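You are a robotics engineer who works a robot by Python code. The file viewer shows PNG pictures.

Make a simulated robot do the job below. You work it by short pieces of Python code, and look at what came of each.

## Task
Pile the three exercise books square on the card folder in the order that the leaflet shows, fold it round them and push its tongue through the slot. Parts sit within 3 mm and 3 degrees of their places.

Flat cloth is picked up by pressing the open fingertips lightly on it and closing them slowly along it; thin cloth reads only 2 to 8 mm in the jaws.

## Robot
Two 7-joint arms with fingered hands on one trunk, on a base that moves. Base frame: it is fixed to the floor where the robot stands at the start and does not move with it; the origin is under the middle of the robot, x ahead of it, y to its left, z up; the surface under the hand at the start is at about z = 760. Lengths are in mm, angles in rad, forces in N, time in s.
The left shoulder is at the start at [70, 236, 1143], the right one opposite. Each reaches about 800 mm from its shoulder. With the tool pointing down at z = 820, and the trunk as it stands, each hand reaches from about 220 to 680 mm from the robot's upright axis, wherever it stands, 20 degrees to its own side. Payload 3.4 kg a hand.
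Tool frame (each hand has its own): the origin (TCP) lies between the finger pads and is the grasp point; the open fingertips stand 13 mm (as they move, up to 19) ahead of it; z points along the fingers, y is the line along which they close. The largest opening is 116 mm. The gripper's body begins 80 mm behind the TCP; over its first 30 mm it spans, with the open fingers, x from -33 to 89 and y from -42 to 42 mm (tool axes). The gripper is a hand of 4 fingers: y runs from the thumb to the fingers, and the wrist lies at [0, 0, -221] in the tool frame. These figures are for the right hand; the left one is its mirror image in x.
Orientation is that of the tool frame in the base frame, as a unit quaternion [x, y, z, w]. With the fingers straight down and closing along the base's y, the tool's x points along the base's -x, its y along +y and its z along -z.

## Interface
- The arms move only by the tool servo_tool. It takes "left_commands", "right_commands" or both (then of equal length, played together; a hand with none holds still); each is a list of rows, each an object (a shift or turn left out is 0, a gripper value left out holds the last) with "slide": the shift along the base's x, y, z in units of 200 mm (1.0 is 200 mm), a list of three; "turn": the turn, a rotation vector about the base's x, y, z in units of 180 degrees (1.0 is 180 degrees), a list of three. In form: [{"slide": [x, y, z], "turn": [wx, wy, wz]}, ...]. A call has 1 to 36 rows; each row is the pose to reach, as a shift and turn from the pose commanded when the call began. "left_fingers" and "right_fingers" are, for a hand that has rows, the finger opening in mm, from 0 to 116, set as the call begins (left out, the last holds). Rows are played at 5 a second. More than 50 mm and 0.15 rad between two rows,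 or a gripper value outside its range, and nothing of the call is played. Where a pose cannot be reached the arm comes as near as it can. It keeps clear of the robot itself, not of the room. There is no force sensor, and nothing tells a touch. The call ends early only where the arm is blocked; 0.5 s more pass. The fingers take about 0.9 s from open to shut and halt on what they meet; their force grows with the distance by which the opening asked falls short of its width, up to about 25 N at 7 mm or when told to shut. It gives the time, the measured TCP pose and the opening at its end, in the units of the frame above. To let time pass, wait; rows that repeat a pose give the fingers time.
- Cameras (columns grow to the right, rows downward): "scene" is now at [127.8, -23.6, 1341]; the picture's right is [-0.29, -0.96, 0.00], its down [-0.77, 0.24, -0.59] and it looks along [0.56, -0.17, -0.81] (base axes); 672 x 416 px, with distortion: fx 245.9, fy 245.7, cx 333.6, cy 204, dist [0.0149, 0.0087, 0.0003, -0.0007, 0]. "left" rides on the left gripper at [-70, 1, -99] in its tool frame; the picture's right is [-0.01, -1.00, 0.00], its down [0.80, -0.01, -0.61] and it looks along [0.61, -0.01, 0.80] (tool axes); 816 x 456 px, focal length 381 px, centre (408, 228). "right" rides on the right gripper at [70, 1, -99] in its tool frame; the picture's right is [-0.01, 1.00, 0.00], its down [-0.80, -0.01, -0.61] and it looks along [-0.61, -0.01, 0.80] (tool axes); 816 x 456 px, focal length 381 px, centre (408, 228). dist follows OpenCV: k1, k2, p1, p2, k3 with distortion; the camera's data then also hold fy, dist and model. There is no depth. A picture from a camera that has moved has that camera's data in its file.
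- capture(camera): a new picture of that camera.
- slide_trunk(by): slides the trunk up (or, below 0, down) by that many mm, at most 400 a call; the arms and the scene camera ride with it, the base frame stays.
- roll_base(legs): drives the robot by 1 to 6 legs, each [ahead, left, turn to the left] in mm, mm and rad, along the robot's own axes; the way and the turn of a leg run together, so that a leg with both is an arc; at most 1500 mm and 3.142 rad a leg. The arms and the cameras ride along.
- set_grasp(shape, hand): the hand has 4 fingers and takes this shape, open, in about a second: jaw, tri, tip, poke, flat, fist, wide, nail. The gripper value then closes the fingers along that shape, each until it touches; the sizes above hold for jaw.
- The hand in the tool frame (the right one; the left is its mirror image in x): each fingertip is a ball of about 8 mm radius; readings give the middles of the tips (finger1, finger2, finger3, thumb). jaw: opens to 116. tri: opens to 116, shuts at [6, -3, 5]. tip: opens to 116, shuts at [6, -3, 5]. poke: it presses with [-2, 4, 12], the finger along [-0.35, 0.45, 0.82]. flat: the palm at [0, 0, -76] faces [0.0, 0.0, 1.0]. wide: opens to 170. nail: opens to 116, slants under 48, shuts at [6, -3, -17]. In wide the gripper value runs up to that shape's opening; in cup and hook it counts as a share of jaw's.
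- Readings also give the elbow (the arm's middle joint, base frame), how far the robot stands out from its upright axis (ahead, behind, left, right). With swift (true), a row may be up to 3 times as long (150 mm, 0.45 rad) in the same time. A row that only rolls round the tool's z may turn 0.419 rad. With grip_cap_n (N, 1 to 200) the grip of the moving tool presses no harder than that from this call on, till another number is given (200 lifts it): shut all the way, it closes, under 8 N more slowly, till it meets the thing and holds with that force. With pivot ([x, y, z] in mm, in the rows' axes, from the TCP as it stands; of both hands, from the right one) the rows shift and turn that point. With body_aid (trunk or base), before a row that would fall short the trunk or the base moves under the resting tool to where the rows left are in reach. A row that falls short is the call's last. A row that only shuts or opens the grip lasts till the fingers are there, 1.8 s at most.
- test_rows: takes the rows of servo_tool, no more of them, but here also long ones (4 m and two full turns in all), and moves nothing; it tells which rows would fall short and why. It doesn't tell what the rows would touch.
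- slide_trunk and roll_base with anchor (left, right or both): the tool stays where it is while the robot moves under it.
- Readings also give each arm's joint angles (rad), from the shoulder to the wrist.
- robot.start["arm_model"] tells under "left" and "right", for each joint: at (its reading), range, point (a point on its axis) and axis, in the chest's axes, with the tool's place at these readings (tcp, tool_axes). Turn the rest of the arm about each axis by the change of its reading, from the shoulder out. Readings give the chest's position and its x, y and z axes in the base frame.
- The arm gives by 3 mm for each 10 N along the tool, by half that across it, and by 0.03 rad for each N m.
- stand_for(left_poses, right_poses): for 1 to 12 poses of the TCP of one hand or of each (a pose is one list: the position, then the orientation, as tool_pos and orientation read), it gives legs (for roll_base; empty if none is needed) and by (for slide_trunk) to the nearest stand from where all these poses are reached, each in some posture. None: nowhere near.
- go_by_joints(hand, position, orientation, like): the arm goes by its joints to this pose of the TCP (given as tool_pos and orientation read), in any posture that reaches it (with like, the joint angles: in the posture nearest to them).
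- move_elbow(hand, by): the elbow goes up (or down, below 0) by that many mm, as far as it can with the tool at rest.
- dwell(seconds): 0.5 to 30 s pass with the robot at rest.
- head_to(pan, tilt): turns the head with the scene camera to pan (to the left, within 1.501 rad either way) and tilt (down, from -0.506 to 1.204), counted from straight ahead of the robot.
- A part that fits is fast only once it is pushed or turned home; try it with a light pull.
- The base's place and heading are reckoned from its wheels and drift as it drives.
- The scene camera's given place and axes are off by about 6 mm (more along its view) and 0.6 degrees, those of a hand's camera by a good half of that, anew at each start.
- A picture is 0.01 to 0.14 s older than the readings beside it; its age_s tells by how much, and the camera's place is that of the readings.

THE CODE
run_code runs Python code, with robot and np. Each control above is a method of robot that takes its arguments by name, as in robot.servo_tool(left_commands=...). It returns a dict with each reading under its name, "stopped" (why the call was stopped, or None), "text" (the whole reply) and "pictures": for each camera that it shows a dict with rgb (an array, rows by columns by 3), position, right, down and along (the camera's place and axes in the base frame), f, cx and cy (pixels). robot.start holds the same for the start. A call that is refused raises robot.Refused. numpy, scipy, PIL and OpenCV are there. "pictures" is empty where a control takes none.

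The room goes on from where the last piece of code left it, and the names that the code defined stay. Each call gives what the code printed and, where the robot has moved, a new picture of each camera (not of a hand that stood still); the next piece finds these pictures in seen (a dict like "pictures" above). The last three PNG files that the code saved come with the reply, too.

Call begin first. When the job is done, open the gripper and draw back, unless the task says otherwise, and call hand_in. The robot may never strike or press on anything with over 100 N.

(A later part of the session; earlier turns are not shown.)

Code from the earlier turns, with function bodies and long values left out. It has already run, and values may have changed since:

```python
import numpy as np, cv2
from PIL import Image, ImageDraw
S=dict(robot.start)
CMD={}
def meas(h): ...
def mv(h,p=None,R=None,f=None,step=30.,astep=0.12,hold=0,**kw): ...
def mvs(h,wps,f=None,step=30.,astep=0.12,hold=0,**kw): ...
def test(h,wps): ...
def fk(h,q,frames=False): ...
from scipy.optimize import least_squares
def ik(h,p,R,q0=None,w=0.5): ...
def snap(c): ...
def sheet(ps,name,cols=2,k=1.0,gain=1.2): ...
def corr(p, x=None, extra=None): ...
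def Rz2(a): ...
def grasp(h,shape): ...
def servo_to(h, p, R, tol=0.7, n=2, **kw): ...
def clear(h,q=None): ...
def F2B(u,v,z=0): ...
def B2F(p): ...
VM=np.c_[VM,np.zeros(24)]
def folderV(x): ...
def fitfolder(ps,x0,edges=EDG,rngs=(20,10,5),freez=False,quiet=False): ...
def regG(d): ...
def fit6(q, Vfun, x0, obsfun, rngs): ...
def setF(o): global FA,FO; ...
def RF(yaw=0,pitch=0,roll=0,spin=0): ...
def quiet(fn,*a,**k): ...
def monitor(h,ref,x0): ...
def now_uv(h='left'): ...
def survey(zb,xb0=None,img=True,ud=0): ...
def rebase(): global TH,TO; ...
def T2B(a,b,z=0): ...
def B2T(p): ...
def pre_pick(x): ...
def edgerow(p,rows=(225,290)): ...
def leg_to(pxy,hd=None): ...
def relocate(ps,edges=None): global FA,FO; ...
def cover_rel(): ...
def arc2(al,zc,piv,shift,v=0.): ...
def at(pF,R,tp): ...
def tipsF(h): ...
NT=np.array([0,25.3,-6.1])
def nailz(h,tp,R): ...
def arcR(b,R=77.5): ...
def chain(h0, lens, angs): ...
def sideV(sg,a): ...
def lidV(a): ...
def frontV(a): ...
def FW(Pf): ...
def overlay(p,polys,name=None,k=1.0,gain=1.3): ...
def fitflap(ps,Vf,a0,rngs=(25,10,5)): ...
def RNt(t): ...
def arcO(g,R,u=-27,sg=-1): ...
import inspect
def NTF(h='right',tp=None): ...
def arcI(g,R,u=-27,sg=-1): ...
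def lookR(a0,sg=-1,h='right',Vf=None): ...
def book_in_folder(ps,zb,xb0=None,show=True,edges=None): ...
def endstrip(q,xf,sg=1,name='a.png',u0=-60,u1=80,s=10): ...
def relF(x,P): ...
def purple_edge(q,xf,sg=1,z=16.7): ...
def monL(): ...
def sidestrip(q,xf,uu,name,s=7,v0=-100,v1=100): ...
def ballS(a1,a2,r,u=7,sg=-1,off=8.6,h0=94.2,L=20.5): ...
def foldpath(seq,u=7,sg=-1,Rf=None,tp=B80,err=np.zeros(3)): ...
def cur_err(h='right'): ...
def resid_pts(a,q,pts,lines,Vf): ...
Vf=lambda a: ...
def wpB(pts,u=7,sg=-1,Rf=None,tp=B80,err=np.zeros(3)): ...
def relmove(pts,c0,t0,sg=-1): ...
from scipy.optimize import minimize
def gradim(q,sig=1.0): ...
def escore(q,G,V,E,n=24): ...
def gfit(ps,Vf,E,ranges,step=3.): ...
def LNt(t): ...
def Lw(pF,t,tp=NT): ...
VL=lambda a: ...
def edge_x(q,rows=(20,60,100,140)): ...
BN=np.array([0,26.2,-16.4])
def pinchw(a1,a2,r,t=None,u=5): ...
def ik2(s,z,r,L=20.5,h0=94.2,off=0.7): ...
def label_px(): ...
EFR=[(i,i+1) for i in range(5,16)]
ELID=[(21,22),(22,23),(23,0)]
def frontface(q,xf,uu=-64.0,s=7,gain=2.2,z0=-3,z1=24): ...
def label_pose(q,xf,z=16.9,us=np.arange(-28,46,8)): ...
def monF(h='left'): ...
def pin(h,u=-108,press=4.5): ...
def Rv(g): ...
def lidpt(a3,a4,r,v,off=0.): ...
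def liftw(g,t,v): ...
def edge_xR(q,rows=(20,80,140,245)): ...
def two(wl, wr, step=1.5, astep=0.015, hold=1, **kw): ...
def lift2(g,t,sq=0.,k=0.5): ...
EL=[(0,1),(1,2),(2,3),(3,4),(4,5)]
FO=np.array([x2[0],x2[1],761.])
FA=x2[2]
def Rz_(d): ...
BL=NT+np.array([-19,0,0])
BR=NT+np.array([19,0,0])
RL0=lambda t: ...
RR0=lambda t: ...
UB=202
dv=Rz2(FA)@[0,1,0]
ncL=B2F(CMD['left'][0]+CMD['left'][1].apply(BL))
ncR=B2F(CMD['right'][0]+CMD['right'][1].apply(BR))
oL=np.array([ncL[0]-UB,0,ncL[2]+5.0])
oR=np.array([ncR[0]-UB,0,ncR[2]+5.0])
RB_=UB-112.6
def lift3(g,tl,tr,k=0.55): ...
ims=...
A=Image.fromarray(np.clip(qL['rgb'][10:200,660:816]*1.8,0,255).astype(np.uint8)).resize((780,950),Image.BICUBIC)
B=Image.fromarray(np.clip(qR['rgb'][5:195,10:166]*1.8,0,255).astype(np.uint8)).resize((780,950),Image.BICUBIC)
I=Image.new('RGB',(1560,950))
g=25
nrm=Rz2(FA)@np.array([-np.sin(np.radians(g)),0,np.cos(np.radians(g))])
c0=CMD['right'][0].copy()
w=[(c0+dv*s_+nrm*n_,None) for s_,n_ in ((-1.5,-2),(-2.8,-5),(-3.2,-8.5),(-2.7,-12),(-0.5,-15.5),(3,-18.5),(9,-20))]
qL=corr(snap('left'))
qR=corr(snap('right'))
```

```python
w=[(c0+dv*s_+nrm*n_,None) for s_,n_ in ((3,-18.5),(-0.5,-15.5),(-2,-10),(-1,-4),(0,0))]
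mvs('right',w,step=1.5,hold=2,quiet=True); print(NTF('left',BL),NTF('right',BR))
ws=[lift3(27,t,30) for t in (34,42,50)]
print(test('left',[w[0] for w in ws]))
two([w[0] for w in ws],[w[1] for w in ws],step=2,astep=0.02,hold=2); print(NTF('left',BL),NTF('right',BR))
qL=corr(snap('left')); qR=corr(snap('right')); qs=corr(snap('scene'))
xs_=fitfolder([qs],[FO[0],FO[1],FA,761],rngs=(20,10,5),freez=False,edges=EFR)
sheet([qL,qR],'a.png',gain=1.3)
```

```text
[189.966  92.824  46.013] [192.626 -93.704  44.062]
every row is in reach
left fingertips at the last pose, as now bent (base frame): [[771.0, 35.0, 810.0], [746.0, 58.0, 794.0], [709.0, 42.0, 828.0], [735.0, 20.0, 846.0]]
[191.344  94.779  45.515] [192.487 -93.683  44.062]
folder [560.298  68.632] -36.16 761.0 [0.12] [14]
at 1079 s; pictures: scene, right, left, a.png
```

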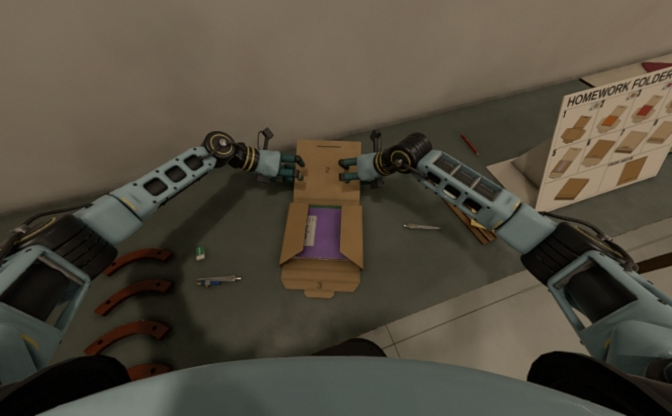

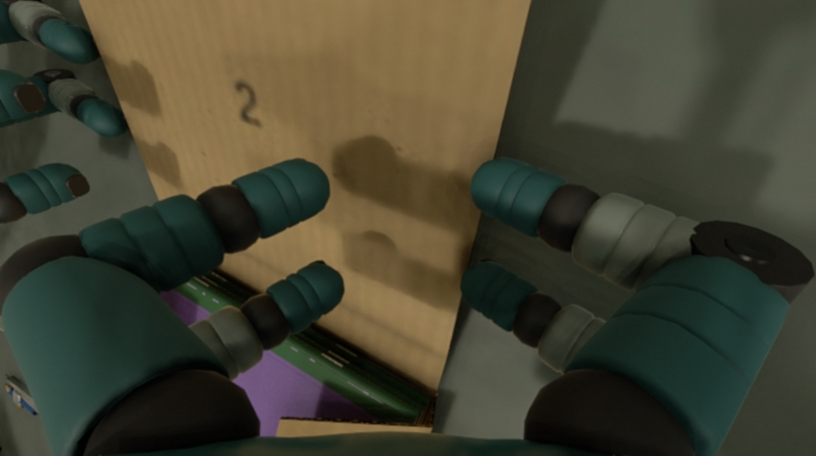

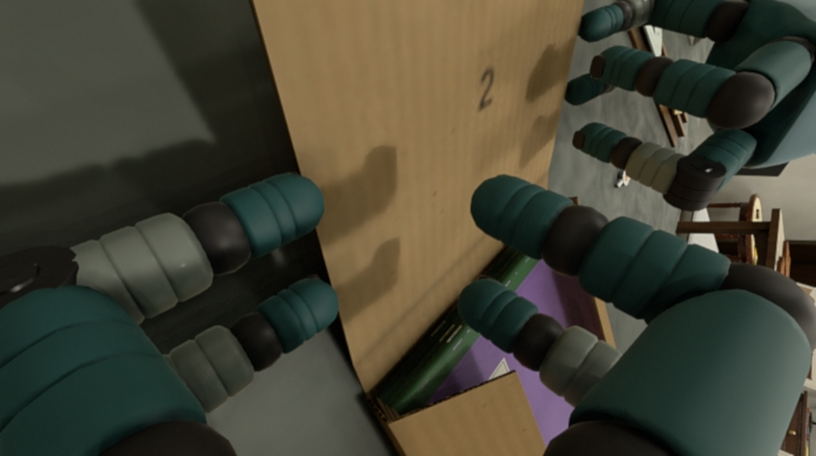

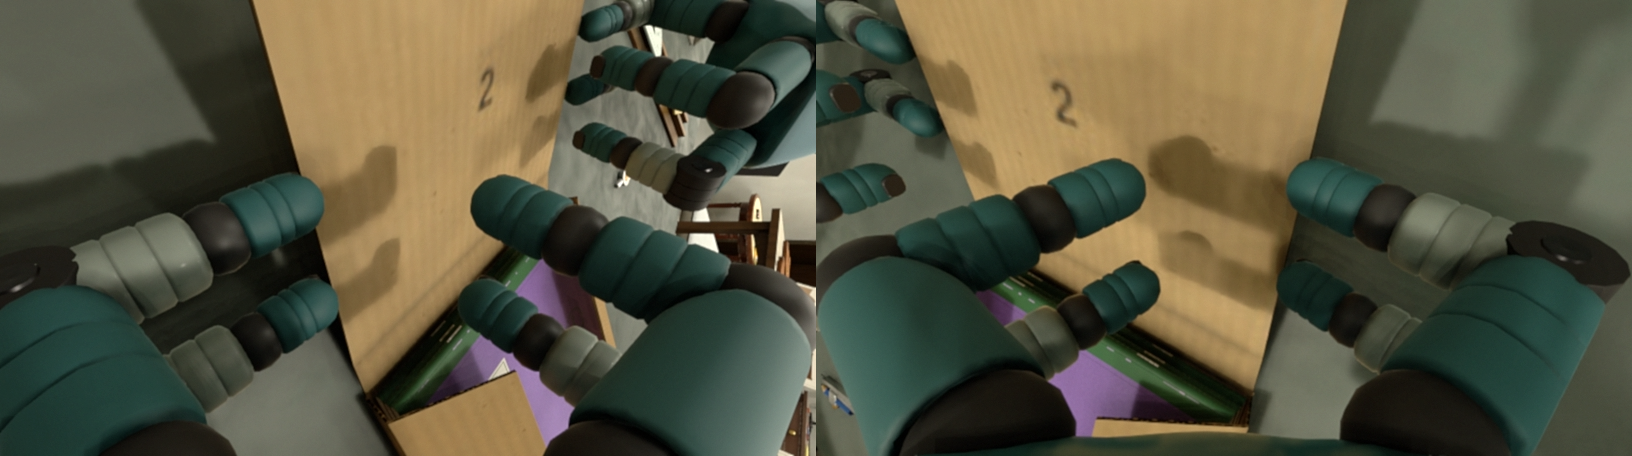

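```python
c0=CMD['right'][0].copy()
mvs('right',[(c0-dv*8,None),(c0-dv*15,None)],step=1.0,hold=2,quiet=True)
qL=corr(snap('left')); qR=corr(snap('right')); print(NTF('left',BL),NTF('right',BR),edge_x(qL))
if abs(edge_x(qL)[3]-288)<8:
    mvs('right',[(c0-dv*15-nrm*22,None),(c0-dv*5-nrm*22,None)],step=3,hold=1,quiet=True)
    qL=corr(snap('left')); qR=corr(snap('right')); print(NTF('left',BL),NTF('right',BR),edge_x(qL))
sheet([qL,qR],'a.png',gain=1.3)
```

```text
[189.665  90.131  45.564] [ 192.947 -104.459   44.184] [143, 166, 190, 214]
at 1083 s; pictures: scene, right, a.png
```

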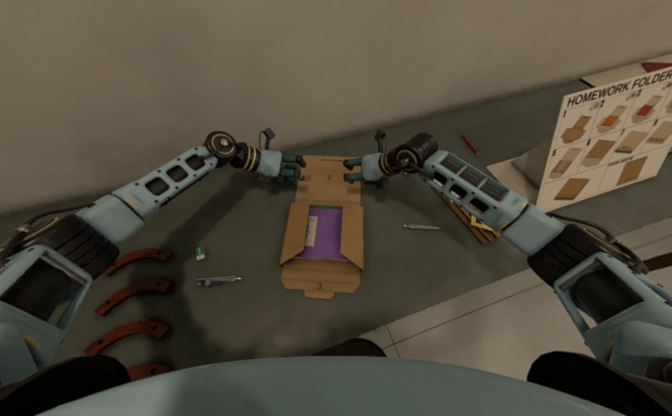

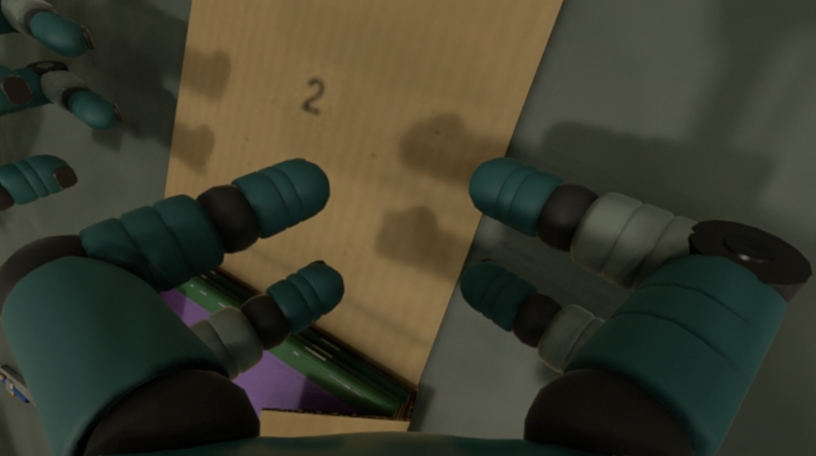

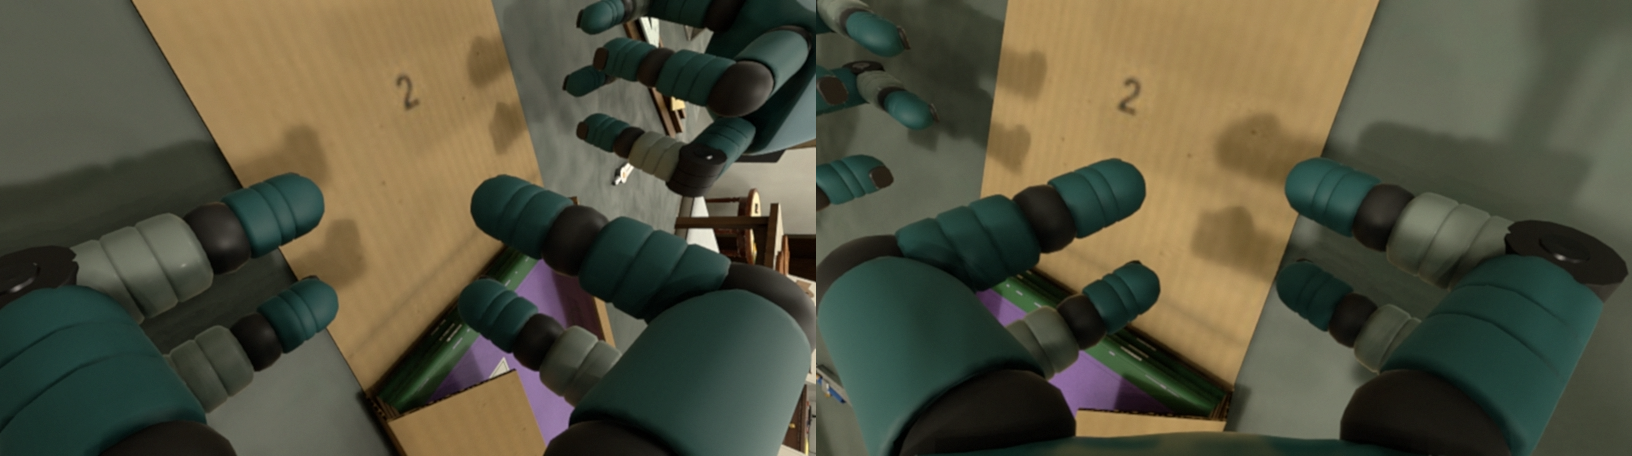

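```python
def lift4(a3,a4,roll,t,vl=90.,vr=-90.5,yaw=5):
    RL=Rv(roll)*Rz_(-yaw)*LNt(t); RR=Rv(roll)*Rz_(yaw)*RNt(t)
    return (at(lidpt(a3,a4,RB_,vl,1.4)+oL,RL,BL), at(lidpt(a3,a4,RB_,vr,1.4)+oR,RR,BR))
SEQ=[(27,0,27,35),(33,10,42,52),(35,25,57,64),(33,45,74,73),(28,72,90,78),(22,98,100,80),(18,114,105,82)]
ws=[lift4(*s) for s in SEQ]
print(test('left',[w[0] for w in ws])); print(test('right',[w[1] for w in ws]))
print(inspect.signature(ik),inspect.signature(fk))
for h,k in (('left',0),('right',1)):
    for s,w in zip(SEQ,ws):
        p,R=w[k]; print(h,s,'wrist',B2F(p+R.apply([0,0,-221])).round(),'cam',B2F(p+R.apply([89*(1 if k else -1),0,-99])).round(),'thumb',B2F(p+R.apply([19*(-1 if k else 1),-50,-50])).round())
```

```text
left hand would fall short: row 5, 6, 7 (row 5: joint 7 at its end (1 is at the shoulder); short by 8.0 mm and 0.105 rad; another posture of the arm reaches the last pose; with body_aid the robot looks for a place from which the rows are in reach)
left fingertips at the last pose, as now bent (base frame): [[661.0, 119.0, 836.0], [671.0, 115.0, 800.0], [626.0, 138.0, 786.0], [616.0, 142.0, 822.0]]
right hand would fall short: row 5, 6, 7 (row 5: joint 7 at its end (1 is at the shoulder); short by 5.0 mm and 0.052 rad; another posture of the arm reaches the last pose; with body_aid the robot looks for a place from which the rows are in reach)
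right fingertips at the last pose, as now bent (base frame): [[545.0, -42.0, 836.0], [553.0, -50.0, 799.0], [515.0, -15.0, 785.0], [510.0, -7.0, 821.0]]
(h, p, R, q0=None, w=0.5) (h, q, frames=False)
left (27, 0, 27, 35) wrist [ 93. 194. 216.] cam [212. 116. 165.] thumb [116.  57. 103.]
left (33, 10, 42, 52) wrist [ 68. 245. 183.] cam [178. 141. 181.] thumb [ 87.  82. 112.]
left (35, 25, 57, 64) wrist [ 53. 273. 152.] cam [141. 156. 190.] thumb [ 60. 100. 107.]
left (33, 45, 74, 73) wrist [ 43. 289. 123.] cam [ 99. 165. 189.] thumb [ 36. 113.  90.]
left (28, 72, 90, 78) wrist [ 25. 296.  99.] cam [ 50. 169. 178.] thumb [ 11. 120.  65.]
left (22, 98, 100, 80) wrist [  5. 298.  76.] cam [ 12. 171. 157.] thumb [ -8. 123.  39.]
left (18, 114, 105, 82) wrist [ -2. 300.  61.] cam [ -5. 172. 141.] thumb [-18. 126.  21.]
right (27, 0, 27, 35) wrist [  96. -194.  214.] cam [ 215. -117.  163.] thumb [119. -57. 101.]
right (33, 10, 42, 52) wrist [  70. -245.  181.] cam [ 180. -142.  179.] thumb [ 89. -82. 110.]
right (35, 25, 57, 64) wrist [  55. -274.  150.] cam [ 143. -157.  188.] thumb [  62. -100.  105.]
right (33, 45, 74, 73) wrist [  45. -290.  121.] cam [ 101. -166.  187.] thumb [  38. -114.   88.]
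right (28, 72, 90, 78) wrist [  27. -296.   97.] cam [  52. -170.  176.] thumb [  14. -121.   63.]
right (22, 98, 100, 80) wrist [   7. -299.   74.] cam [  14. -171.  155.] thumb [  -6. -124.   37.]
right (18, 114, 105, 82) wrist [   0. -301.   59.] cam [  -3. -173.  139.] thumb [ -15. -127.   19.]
at 1083 s; pictures: scene
```

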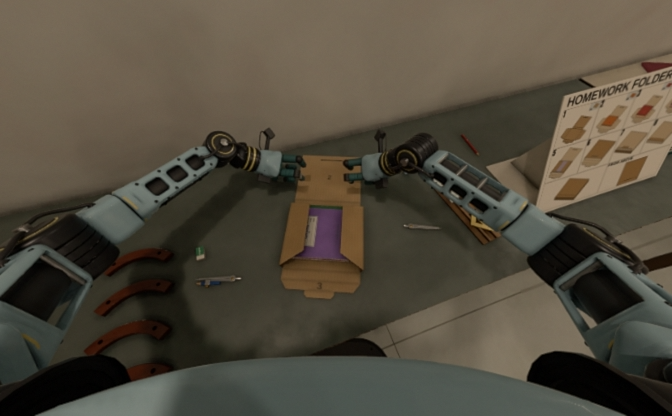

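```python
two([at((UB,112,45),RL0(11),BL)],[at((UB,-112,45),RR0(11),BR)],step=8,astep=0.08,hold=2)
qL=corr(snap('left')); qR=corr(snap('right')); qs=corr(snap('scene'))
x2=fitfolder([qs,qL,qR],[FO[0],FO[1],FA,761],rngs=(20,12,6,4),freez=False,edges=EFR+ELID)
print(B2F(np.r_[x2[:2],761])); FO=np.array([x2[0],x2[1],761.]); FA=x2[2]; dv=Rz2(FA)@[0,1,0]
two([at((UB,106,20),RL0(11),BL)],[at((UB,-106,20),RR0(11),BR)],step=6,astep=0.05,hold=1)
servo_to('left',*at((UB,105,7),RL0(11),BL),step=6,n=1)
servo_to('right',*at((UB,-105,7),RR0(11),BR),step=6,n=1)
for k in range(5):
    d=np.array([0,0,-(6 if k==0 else 1.5)])
    two([(CMD['left'][0]+d,None)],[(CMD['right'][0]+d,None)],step=2,hold=1)
    print(NTF('left',BL),NTF('right',BR))
qL=corr(snap('left')); qR=corr(snap('right'))
sheet([overlay(qL,[lidV([0,0])]),overlay(qR,[lidV([0,0])])],'a.png',gain=1.0)
```

```text
folder [558.689  69.408] -36.86 762.86 [0.15, 0.88, 0.31] [39, 84, 109]
[-2.005 -1.268  0.   ]
left at [752.2  24.8 767. ] err [ 0.4 -0.8  0.2] [0.14 0.18 0.16] w 39.3
right at [ 655.1 -104.5  766.3] err [ 0.2 -0.8 -0.5] [ 0.14  0.13 -0.08] w 39.4
[202.384 105.3     1.177] [ 203.058 -105.017   -1.321]
[203.304 105.24   -1.023] [ 203.278 -105.477   -1.321]
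[201.244 104.32   -2.223] [ 201.629 -105.46    -1.939]
[201.317 104.383  -2.57 ] [ 201.568 -105.135   -1.703]
[201.047 104.097  -2.495] [ 201.612 -105.093   -1.741]
at 1096 s; pictures: scene, right, left, a.png
```

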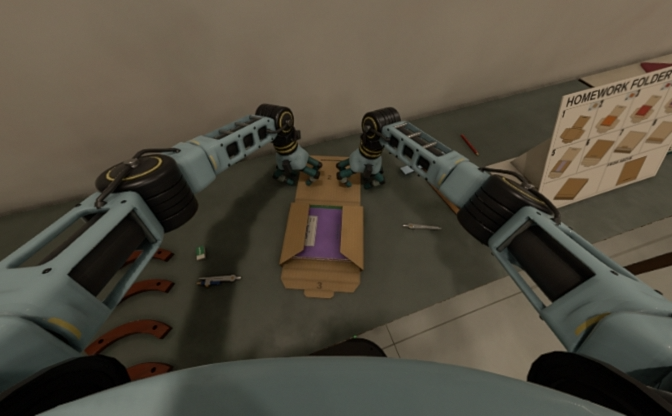

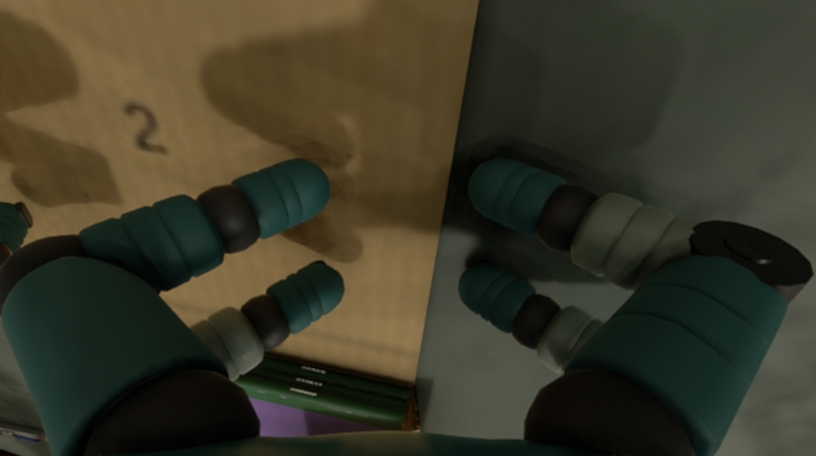

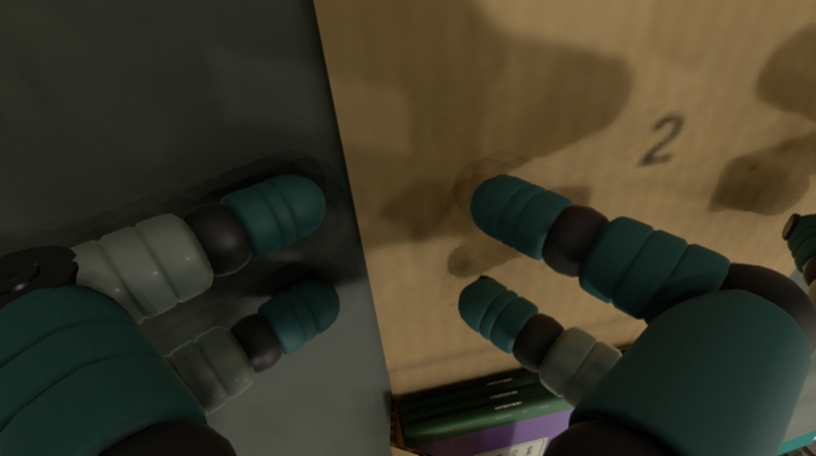

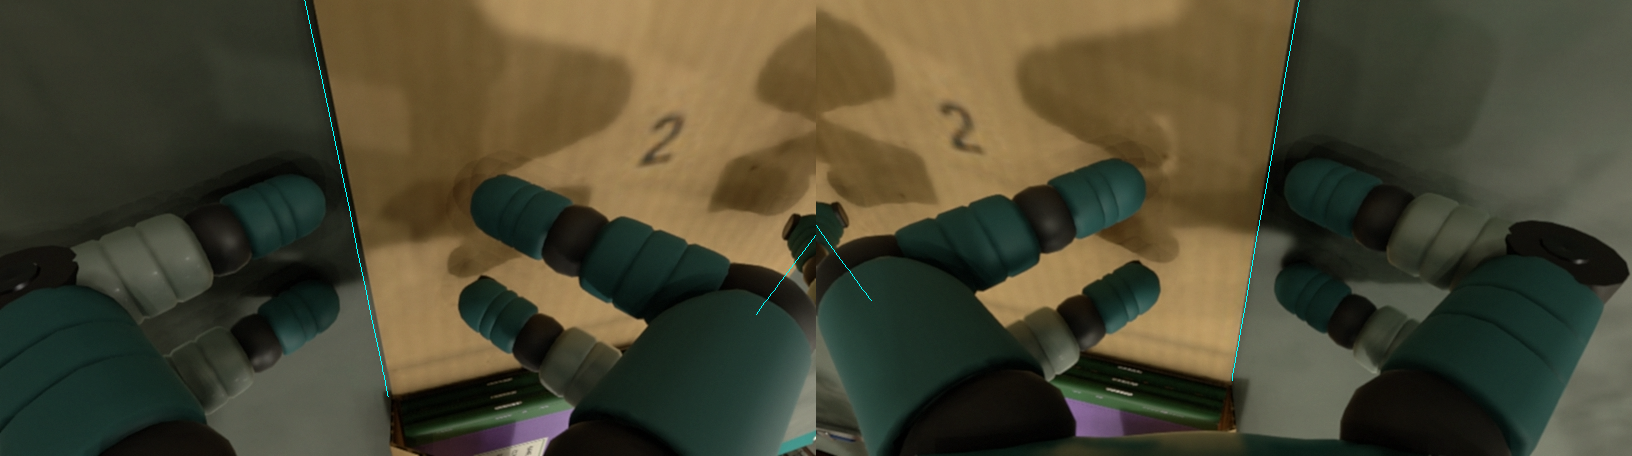

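```python
two([(CMD['left'][0]-dv*15.3,None)],[(CMD['right'][0]+dv*15.4,None)],hold=2); print(NTF('left',BL),NTF('right',BR))
ncL=B2F(CMD['left'][0]+CMD['left'][1].apply(BL)); ncR=B2F(CMD['right'][0]+CMD['right'][1].apply(BR)); print(ncL,ncR)
oL=np.array([ncL[0]-UB,0,ncL[2]+5.5]); oR=np.array([ncR[0]-UB,0,ncR[2]+6.0]); VLc,VRc=ncL[1],ncR[1]
ims=[]
def stage(seq,a0r,sq=0.):
    ws=[lift4(*s,vl=VLc-sq,vr=VRc+sq) for s in seq]
    two([w[0] for w in ws],[w[1] for w in ws],step=2.5,astep=0.025,hold=2); nl,nr=NTF('left',BL),NTF('right',BR); print(nl,nr,'squeeze',round((nl[1]-nr[1])-(VLc-VRc-2*sq),1))
    qL=corr(snap('left')); qR=corr(snap('right')); qs=corr(snap('scene'))
    a=gfit([qL,qR,qs],lidV,EL,a0r); ims.extend([overlay(qL,[lidV(a)]),overlay(qR,[lidV(a)])]); return a
a=stage(((1.5,0,1.5,11),(6,0,6,13),(12,0,12,17),(20,0,20,24),(27,0,27,32)),[(18,36),(-12,6)])
if a.sum()>20: a=stage(((31,4,34,41),(33,10,42,50),(35,25,55,62)),[(24,54),(3,36)])
sheet(ims,'a.png',gain=1.0)
```

```text
[202.979  92.614  -0.705] [203.333 -94.19    0.63 ]
[201.355  91.558  -2.96 ] [202.391 -91.254  -6.66 ]
[189.993  93.244  50.479] [190.928 -93.22   48.744] squeeze 3.7
angles [26.   1.5] score 152.2
[154.323  93.665  91.123] [155.365 -91.828  90.467] squeeze 2.7
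angles [38.9 19.3] score 156.5
at 1112 s; pictures: scene, right, left, a.png
```

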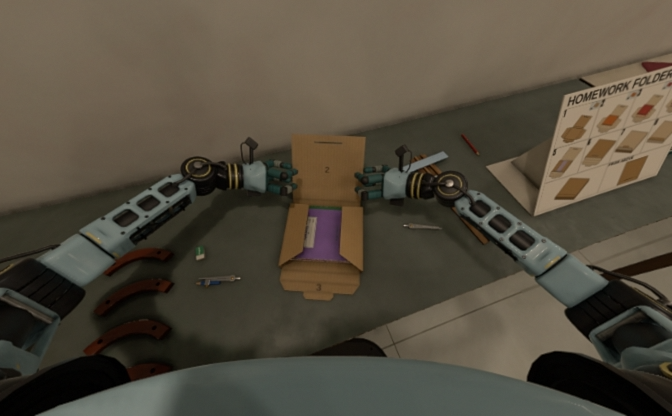

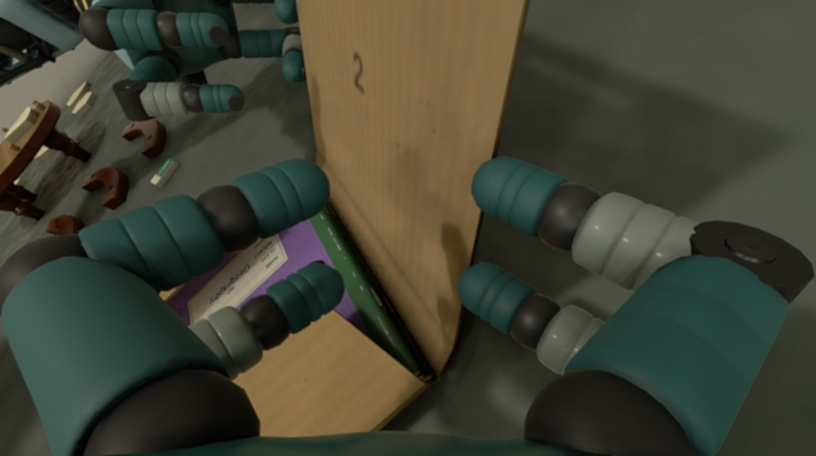

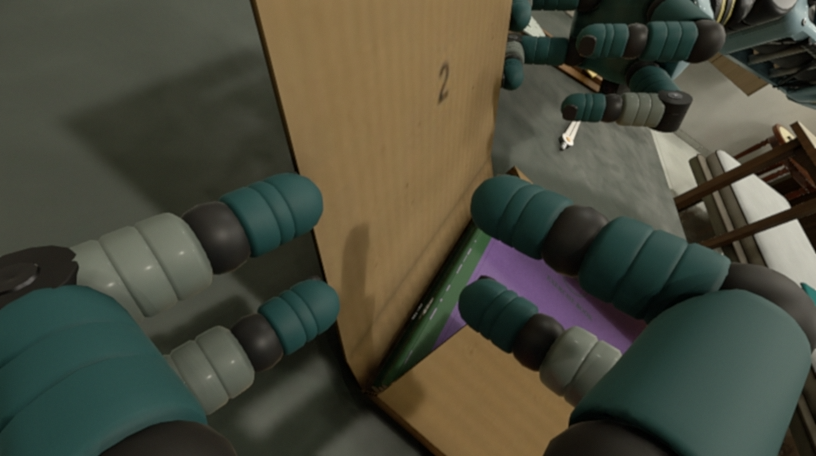

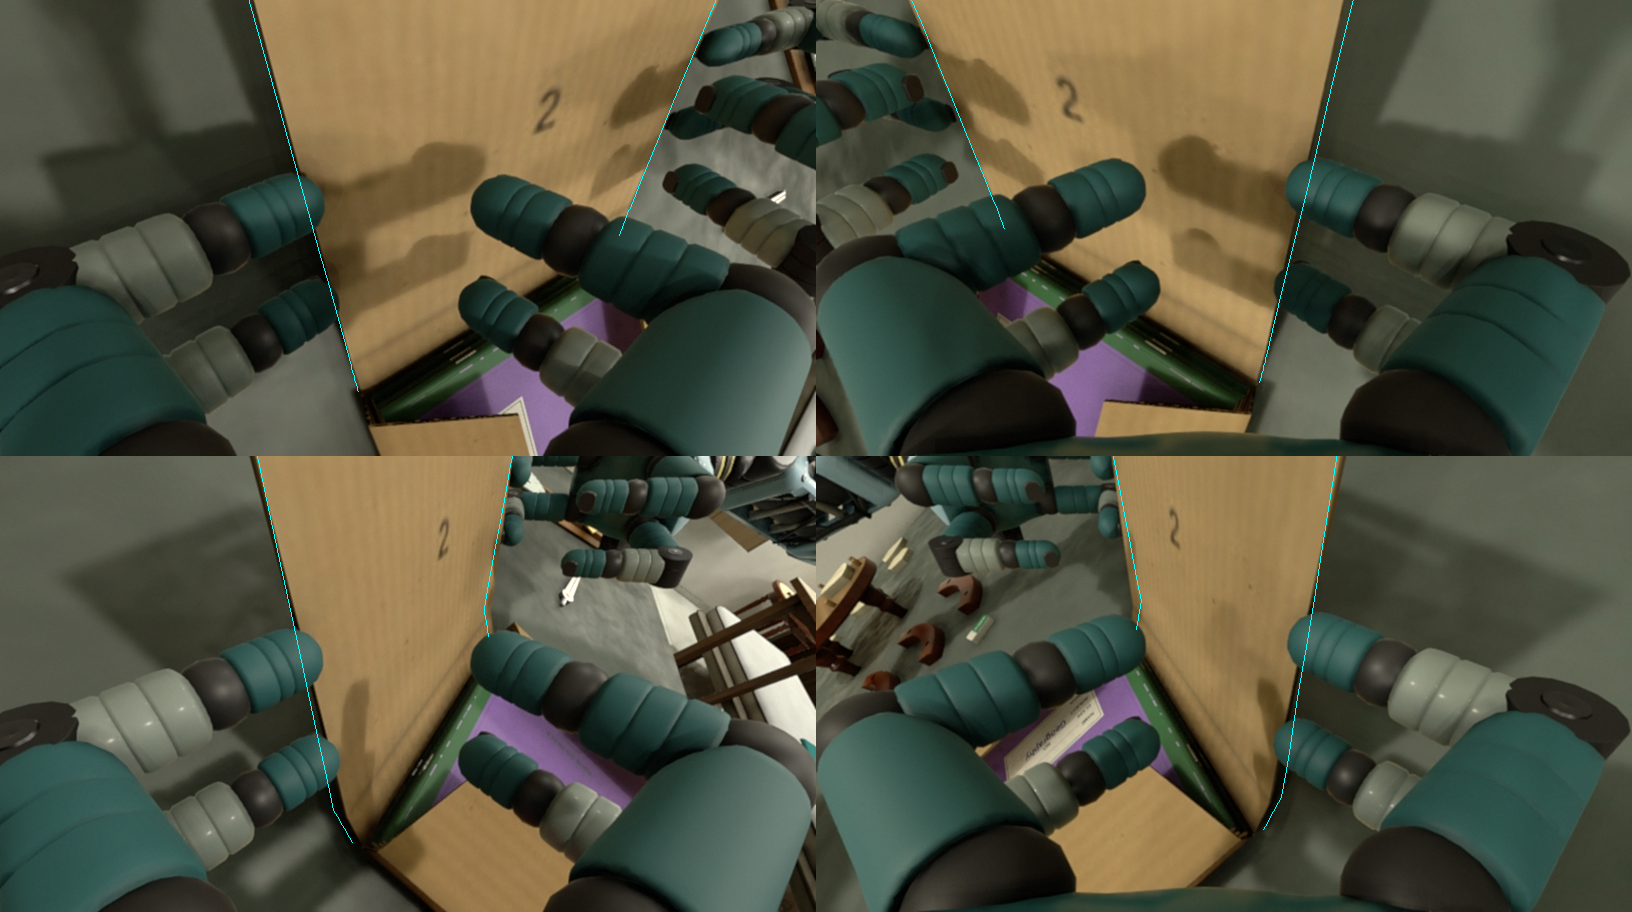

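```python
qs=corr(snap('scene')); xs_=fitfolder([qs],[FO[0],FO[1],FA,761],rngs=(12,6,4),freez=False,edges=EFR); d=B2F(np.r_[xs_[:2],761]); print(d,np.degrees(xs_[2]-FA))
qL=corr(snap('left')); qR=corr(snap('right'))
def fit_du(ps,a0):
    Gs=[gradim(q,1.5 if q['cam']!='scene' else 0.8) for q in ps]; best=None
    for du in (-8,-4,0,4):
        f=lambda y:-sum(escore(q,G,FW(lidV(y[:2])+[y[2],y[3],0]),EL) for q,G in zip(ps,Gs))
        x0=np.r_[a0,du,0]; r=minimize(f,x0,method='Nelder-Mead',options=dict(xatol=.2,fatol=.05,initial_simplex=np.r_[[x0],x0+np.eye(4)*[3,3,2,1]]))
        if best is None or r.fun<best.fun: best=r
    print('a3,a4,du,dv',best.x.round(1),round(-best.fun,1)); return best.x
y=fit_du([qL,qR,qs],a)
o_=overlay(qs,[lidV(a),VM[5:17]],k=4)['rgb']; Image.fromarray(o_[500:1250,950:1700]).save('b.png')
```

```text
folder [555.719  71.206] -36.75 761.0 [0.08] [14]
[-3.456 -0.343  0.   ] 0.10172774813646833
a3,a4,du,dv [38.6 19.4 -0.7 -0.1] 157.4
at 1112 s; pictures: b.png
```

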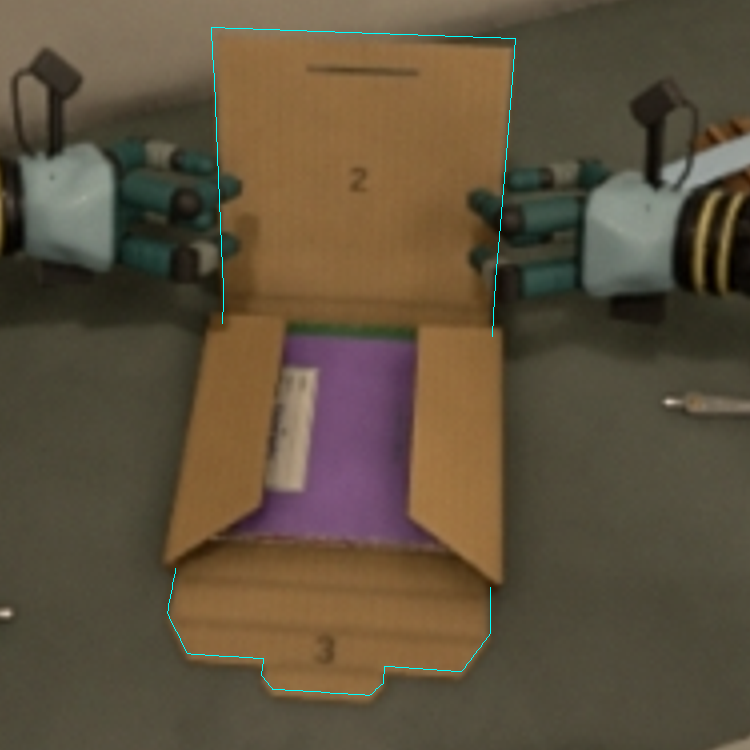

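```python
FO=F2B(-3.5,-0.3,0)
def ikl(u,z,r=None,off=1.4,x0=(30.,40.)):
    r=r or RB_
    return least_squares(lambda a:lidpt(a[0],a[1],r,0,off)[[0,2]]-[u,z],x0).x.round(1)
n=(NTF('left',BL)+NTF('right',BR))/2; print(n,ikl(n[0],n[2]))
nc=(B2F(CMD['left'][0]+CMD['left'][1].apply(BL))+B2F(CMD['right'][0]+CMD['right'][1].apply(BR)))/2; print(nc,oL,oR)
ims=[]
seq=((42,20,57,64),(40,33,65,69),(37,48,72,74),(31,68,76,78))
ws=[lift4(*s,vl=VLc-1.3,vr=VRc+1.3) for s in seq]; print(test('left',[w[0] for w in ws]),test('right',[w[1] for w in ws]))
a=stage(seq,[(21,60),(42,81)],sq=1.3)
n=(NTF('left',BL)+NTF('right',BR))/2; print(n,ikl(n[0],n[2]),B2F(S['left_elbow']),B2F(S['right_elbow']),clear('right'))
qs=corr(snap('scene')); xs_=fitfolder([qs],[FO[0],FO[1],FA,761],rngs=(12,6,4),freez=False,edges=EFR); d=B2F(np.r_[xs_[:2],761]); print(d)
sheet(ims,'a.png',gain=1.0)
```

```text
[158.344   1.218  90.795] [52.5  0.9]
[157.545   0.452  91.428] [-0.645  0.     2.54 ] [ 0.391  0.    -0.66 ]
every row is in reach
left fingertips at the last pose, as now bent (base frame): [[692.0, 92.0, 864.0], [686.0, 101.0, 828.0], [640.0, 121.0, 839.0], [645.0, 114.0, 876.0]] every row is in reach
right fingertips at the last pose, as now bent (base frame): [[575.0, -65.0, 862.0], [564.0, -62.0, 826.0], [531.0, -24.0, 837.0], [540.0, -27.0, 873.0]]
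[ 96.102  89.363 101.716] [ 96.554 -87.566 101.158] squeeze -3.3
angles [ 32.4 105.3] score 196.4
[ 96.328   0.899 101.437] [32.5 66.4] [-264.343  361.782  182.4  ] [-239.347 -430.964  163.7  ] [485, 313, 313]
folder [551.498  75.304] -36.9 761.0 [0.08] [14]
[-5.791  0.704  0.   ]
at 1118 s; pictures: scene, right, left, a.png
```

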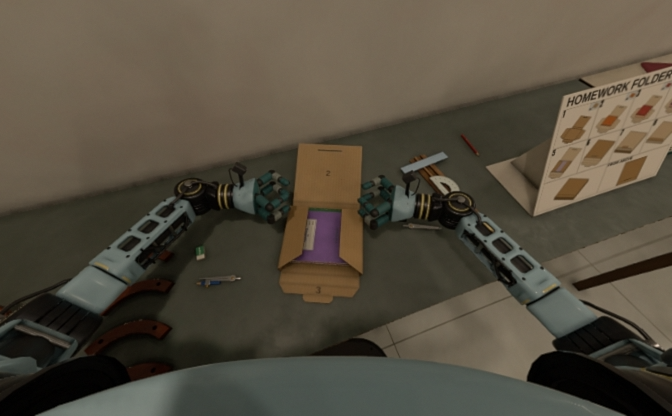

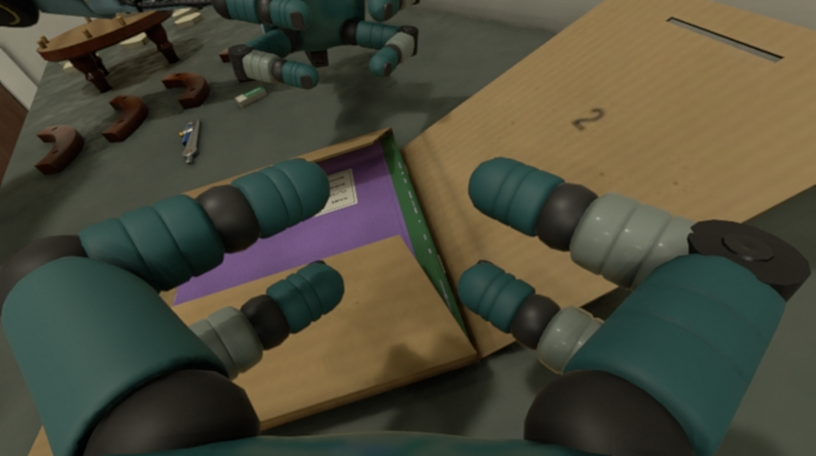

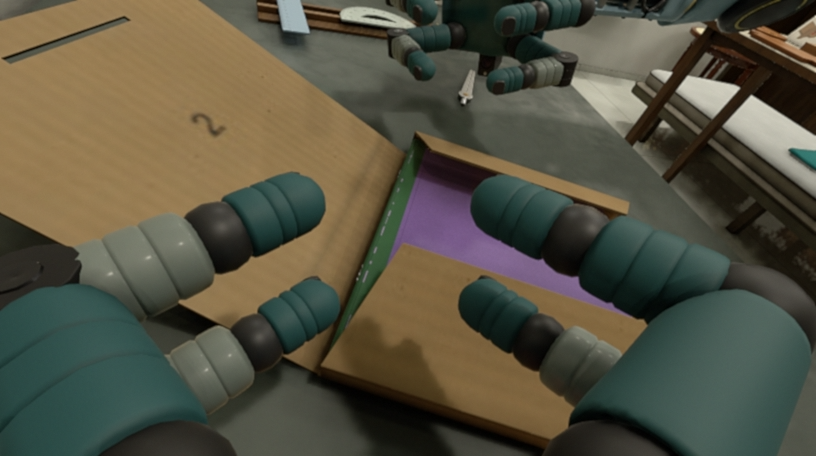

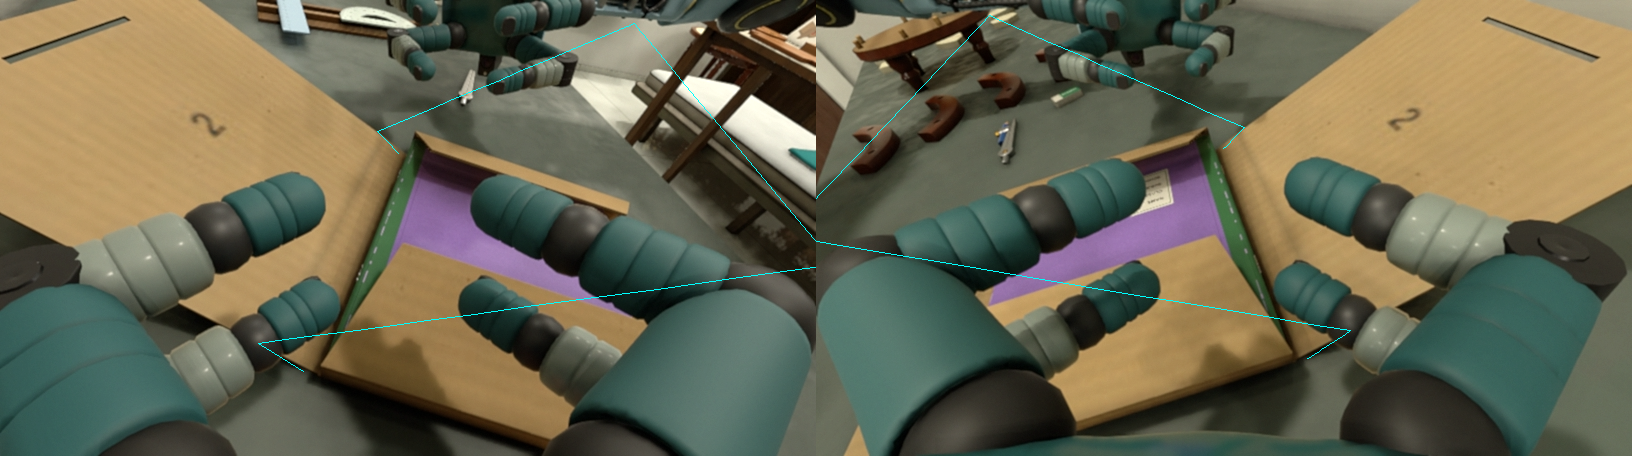

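```python
FO=np.array([xs_[0],xs_[1],761.]); FA=xs_[2]
qL=corr(snap('left')); qR=corr(snap('right')); qs=corr(snap('scene'))
a=gfit([qL,qR,qs],lidV,EL,[(0,39),(-15,15)]); y=fit_du([qL,qR,qs],a); print(lidV(a)[1:3])
sheet([overlay(qL,[lidV(a)]),overlay(qR,[lidV(a)])],'a.png',gain=1.0)
o_=overlay(qs,[lidV(a),VM[5:17]],k=4)['rgb']; Image.fromarray(o_[500:1250,950:1700]).save('b.png')
```

```text
angles [28.2 -7.8] score 228.7
a3,a4,du,dv [23.7 -2.3 -3.1 -0.4] 233.4
[[109.756  94.3    11.333]
 [275.763  94.3    73.025]]
at 1118 s; pictures: a.png, b.png
```

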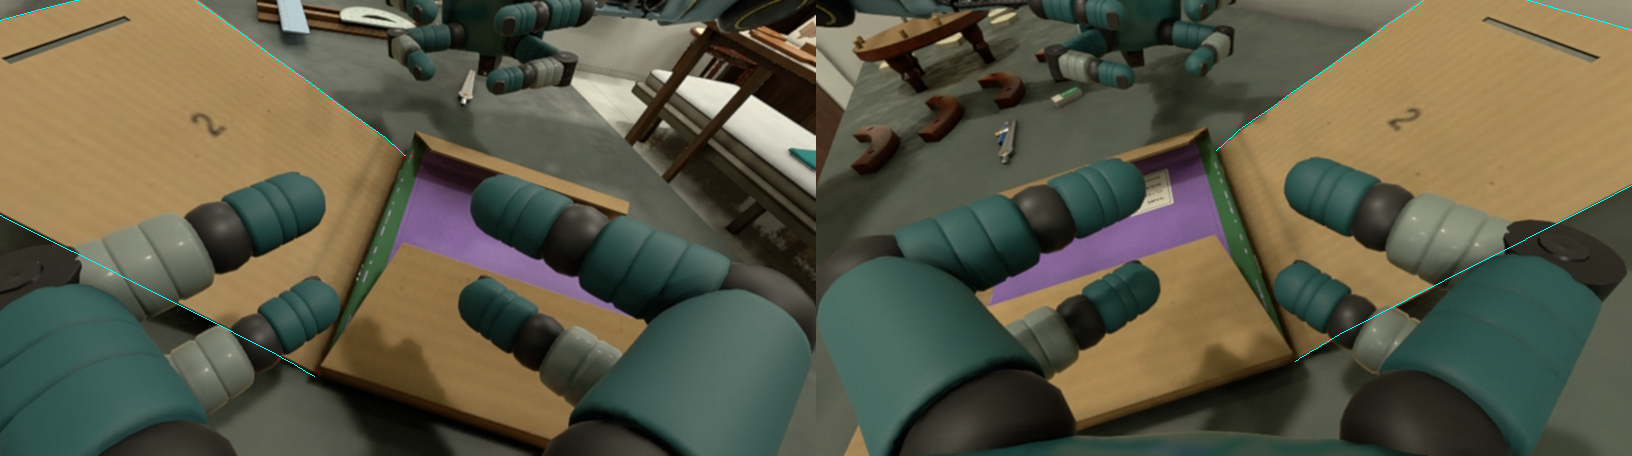

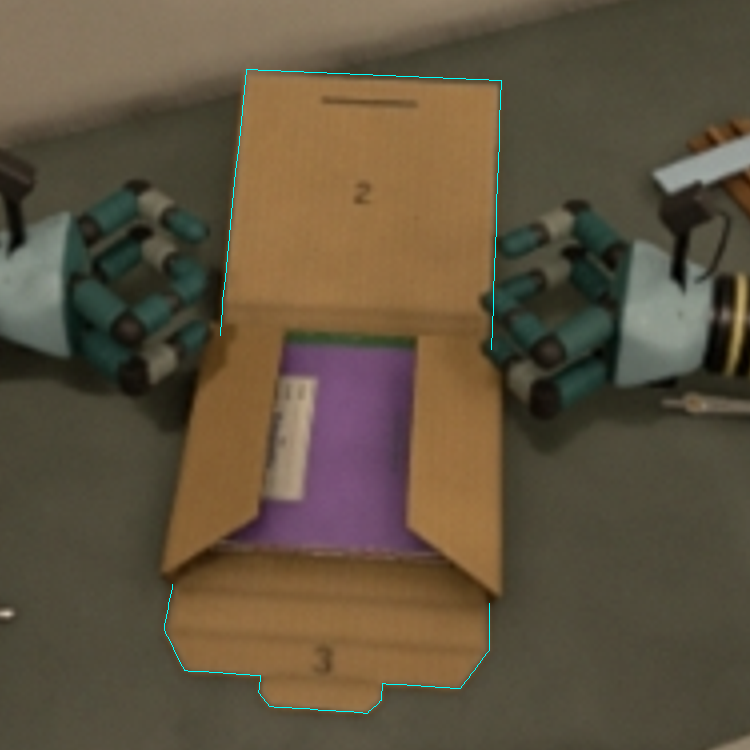

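```python
FO=F2B(-1.5,-0.2,0); dv=Rz2(FA)@[0,1,0]
wl=[(CMD['left'][0]+dv*25+[0,0,25],None),at((100,135,150),Rv(50)*LNt(58),NT),at((90,125,190),Rv(25)*LNt(30),NT),(F2B(40,120,230),RF(0,0,0,20)),(F2B(40,80,250),RF(90))]
wr=[(CMD['right'][0]-dv*25+[0,0,5],None),at((135,-125,90),Rv(50)*RNt(60),BN),at((175,-122,55),Rv(30)*RNt(48),BN),at(lidpt(24,-3,88,-115,14),Rv(21)*RNt(44),BN),at(lidpt(24,-3,88,-112,14),Rv(21)*RNt(44),BN)]
print(test('left',wl),test('right',wr))
two(wl,wr,step=14,astep=0.11,hold=2)
grasp('left','jaw')
offR=CMD['right'][0]-meas('right')[0]; print(offR,tipsF('right')[:2])
qR=corr(snap('right')); qL=corr(snap('left')); qs=corr(snap('scene'))
a=gfit([qL,qR,qs],lidV,EL,[(12,36),(-12,9)]); y=fit_du([qL,qR,qs],a)
sheet([overlay(qL,[lidV(a),VM[5:17]]),overlay(qR,[lidV(a)])],'a.png',gain=1.0)
```

```text
every row is in reach
left fingertips at the last pose, as now bent (base frame): [[621.0, 145.0, 1025.0], [598.0, 115.0, 1026.0], [640.0, 84.0, 1025.0], [662.0, 114.0, 1026.0]] every row is in reach
right fingertips at the last pose, as now bent (base frame): [[656.0, -142.0, 796.0], [628.0, -120.0, 783.0], [640.0, -83.0, 816.0], [668.0, -103.0, 830.0]]
jaw 114.6 [[-18.5, 64.6, 4.5], [18.6, 63.5, 5.5], [18.9, -64.6, 4.8], [-18.8, -63.8, 5.2]] [630.3, 115.0, 1009.2]
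[-0.566  1.53  -0.394] [[ 217.579 -112.492   35.277]
 [ 181.209 -112.641   21.475]]
angles [ 8.1 12.9] score 228.6
a3,a4,du,dv [20.4  1.3 -2.9  1.5] 231.4
at 1127 s; pictures: scene, right, left, a.png
```

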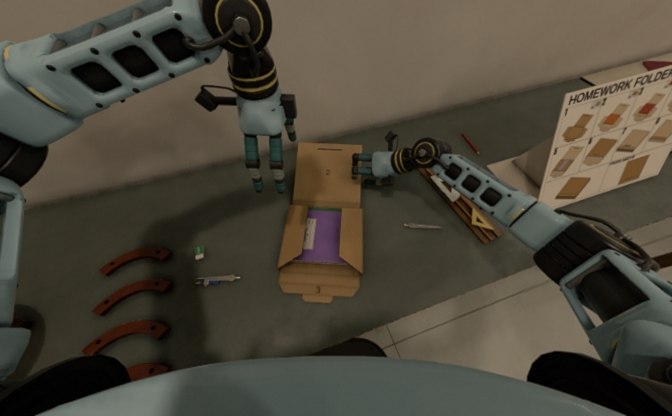

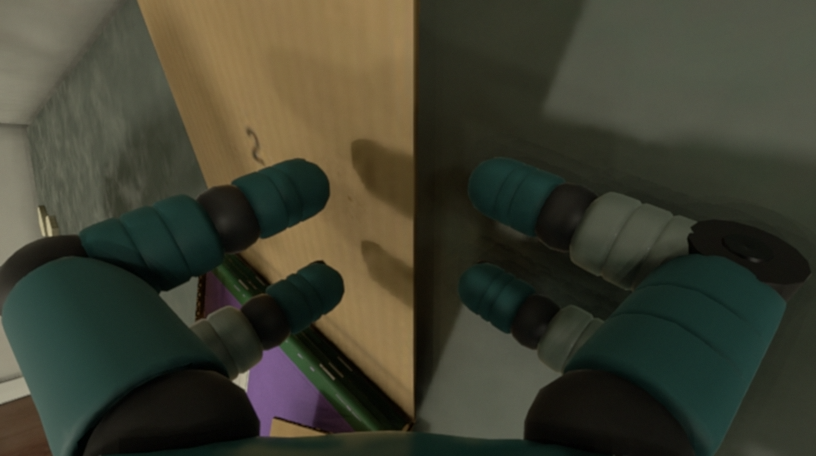

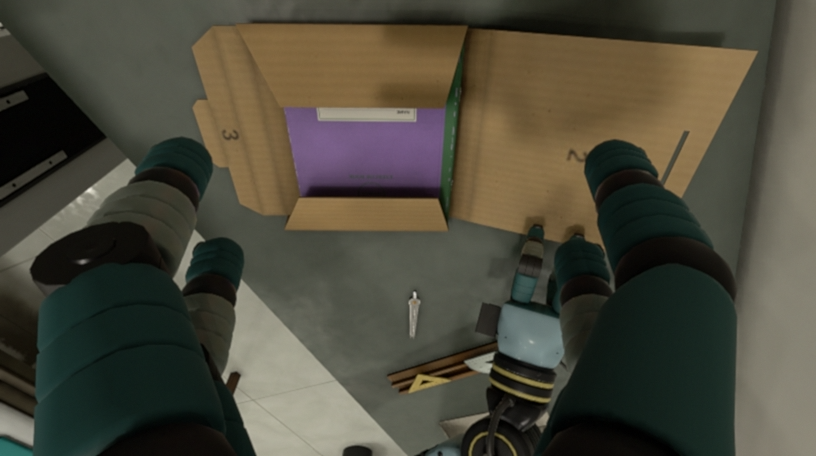

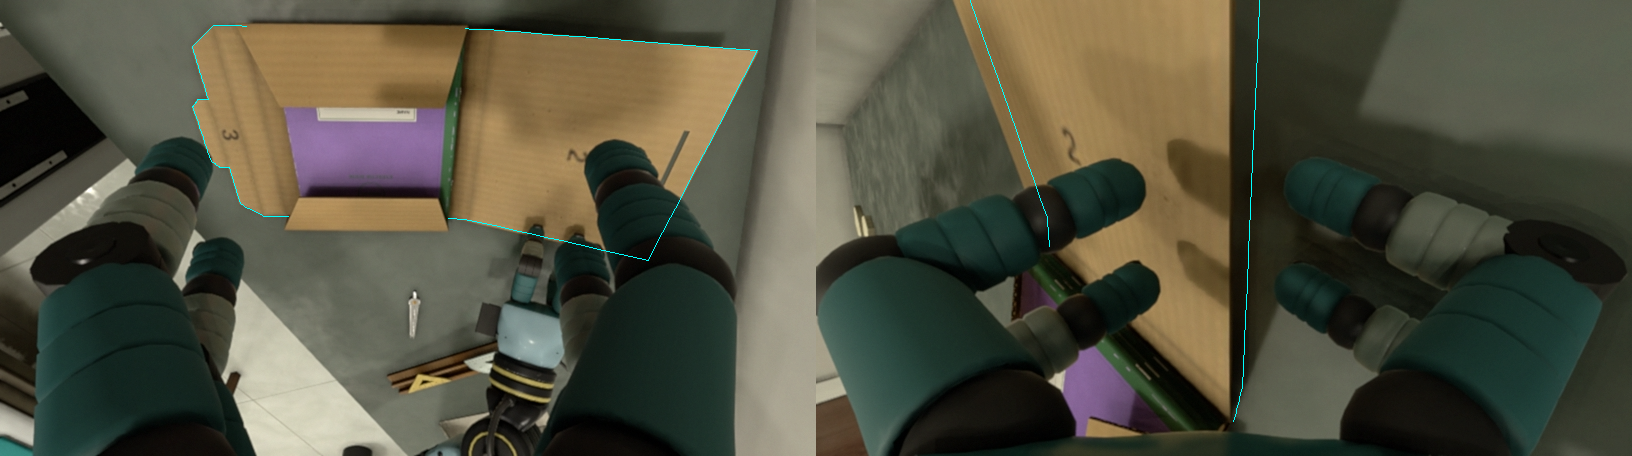

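```python
mv('left',F2B(40,90,275),None,step=15,quiet=True)
def under(a3,a4,roll,t,off=9.4,v=-77,r=88): 
    p,R=at(lidpt(a3,a4,r,v,off),Rv(roll)*RNt(t),BN); return (p+offR,R)
w=[under(24,-3,21,44,14),under(27,0,27,45),under(35,7,42,52),under(44,13,57,62),under(53,17,68,69),under(61,20,76,73)]
print(test('right',w))
mvs('right',w,step=5,astep=0.05,hold=2); print(tipsF('right')[:2])
qR=corr(snap('right')); qL=corr(snap('left')); qs=corr(snap('scene'))
a=gfit([qL,qR,qs],lidV,EL,[(42,78),(3,39)]); y=fit_du([qL,qR,qs],a); print(lidV(y[:2])[2])
sheet([overlay(qL,[lidV(a),VM[5:17]]),overlay(qR,[lidV(a)])],'a.png',gain=1.0)
```

```text
every row is in reach
right fingertips at the last pose, as now bent (base frame): [[607.0, -59.0, 886.0], [600.0, -54.0, 849.0], [570.0, -13.0, 861.0], [577.0, -18.0, 897.0]]
right at [600.4 -29.3 872.9] err [ 0.1 -1.7  1. ] rot err [ 0.4 -0.2  0.2] w 40.1 t 1136.7
[[129.627 -76.448 124.59 ]
 [119.934 -76.67   88.047]]
angles [79. -3.] score 187.8
a3,a4,du,dv [74.8  1.9 -0.1 -0.9] 190.4
[135.654  94.3   195.506]
at 1137 s; pictures: scene, right, left, a.png
```

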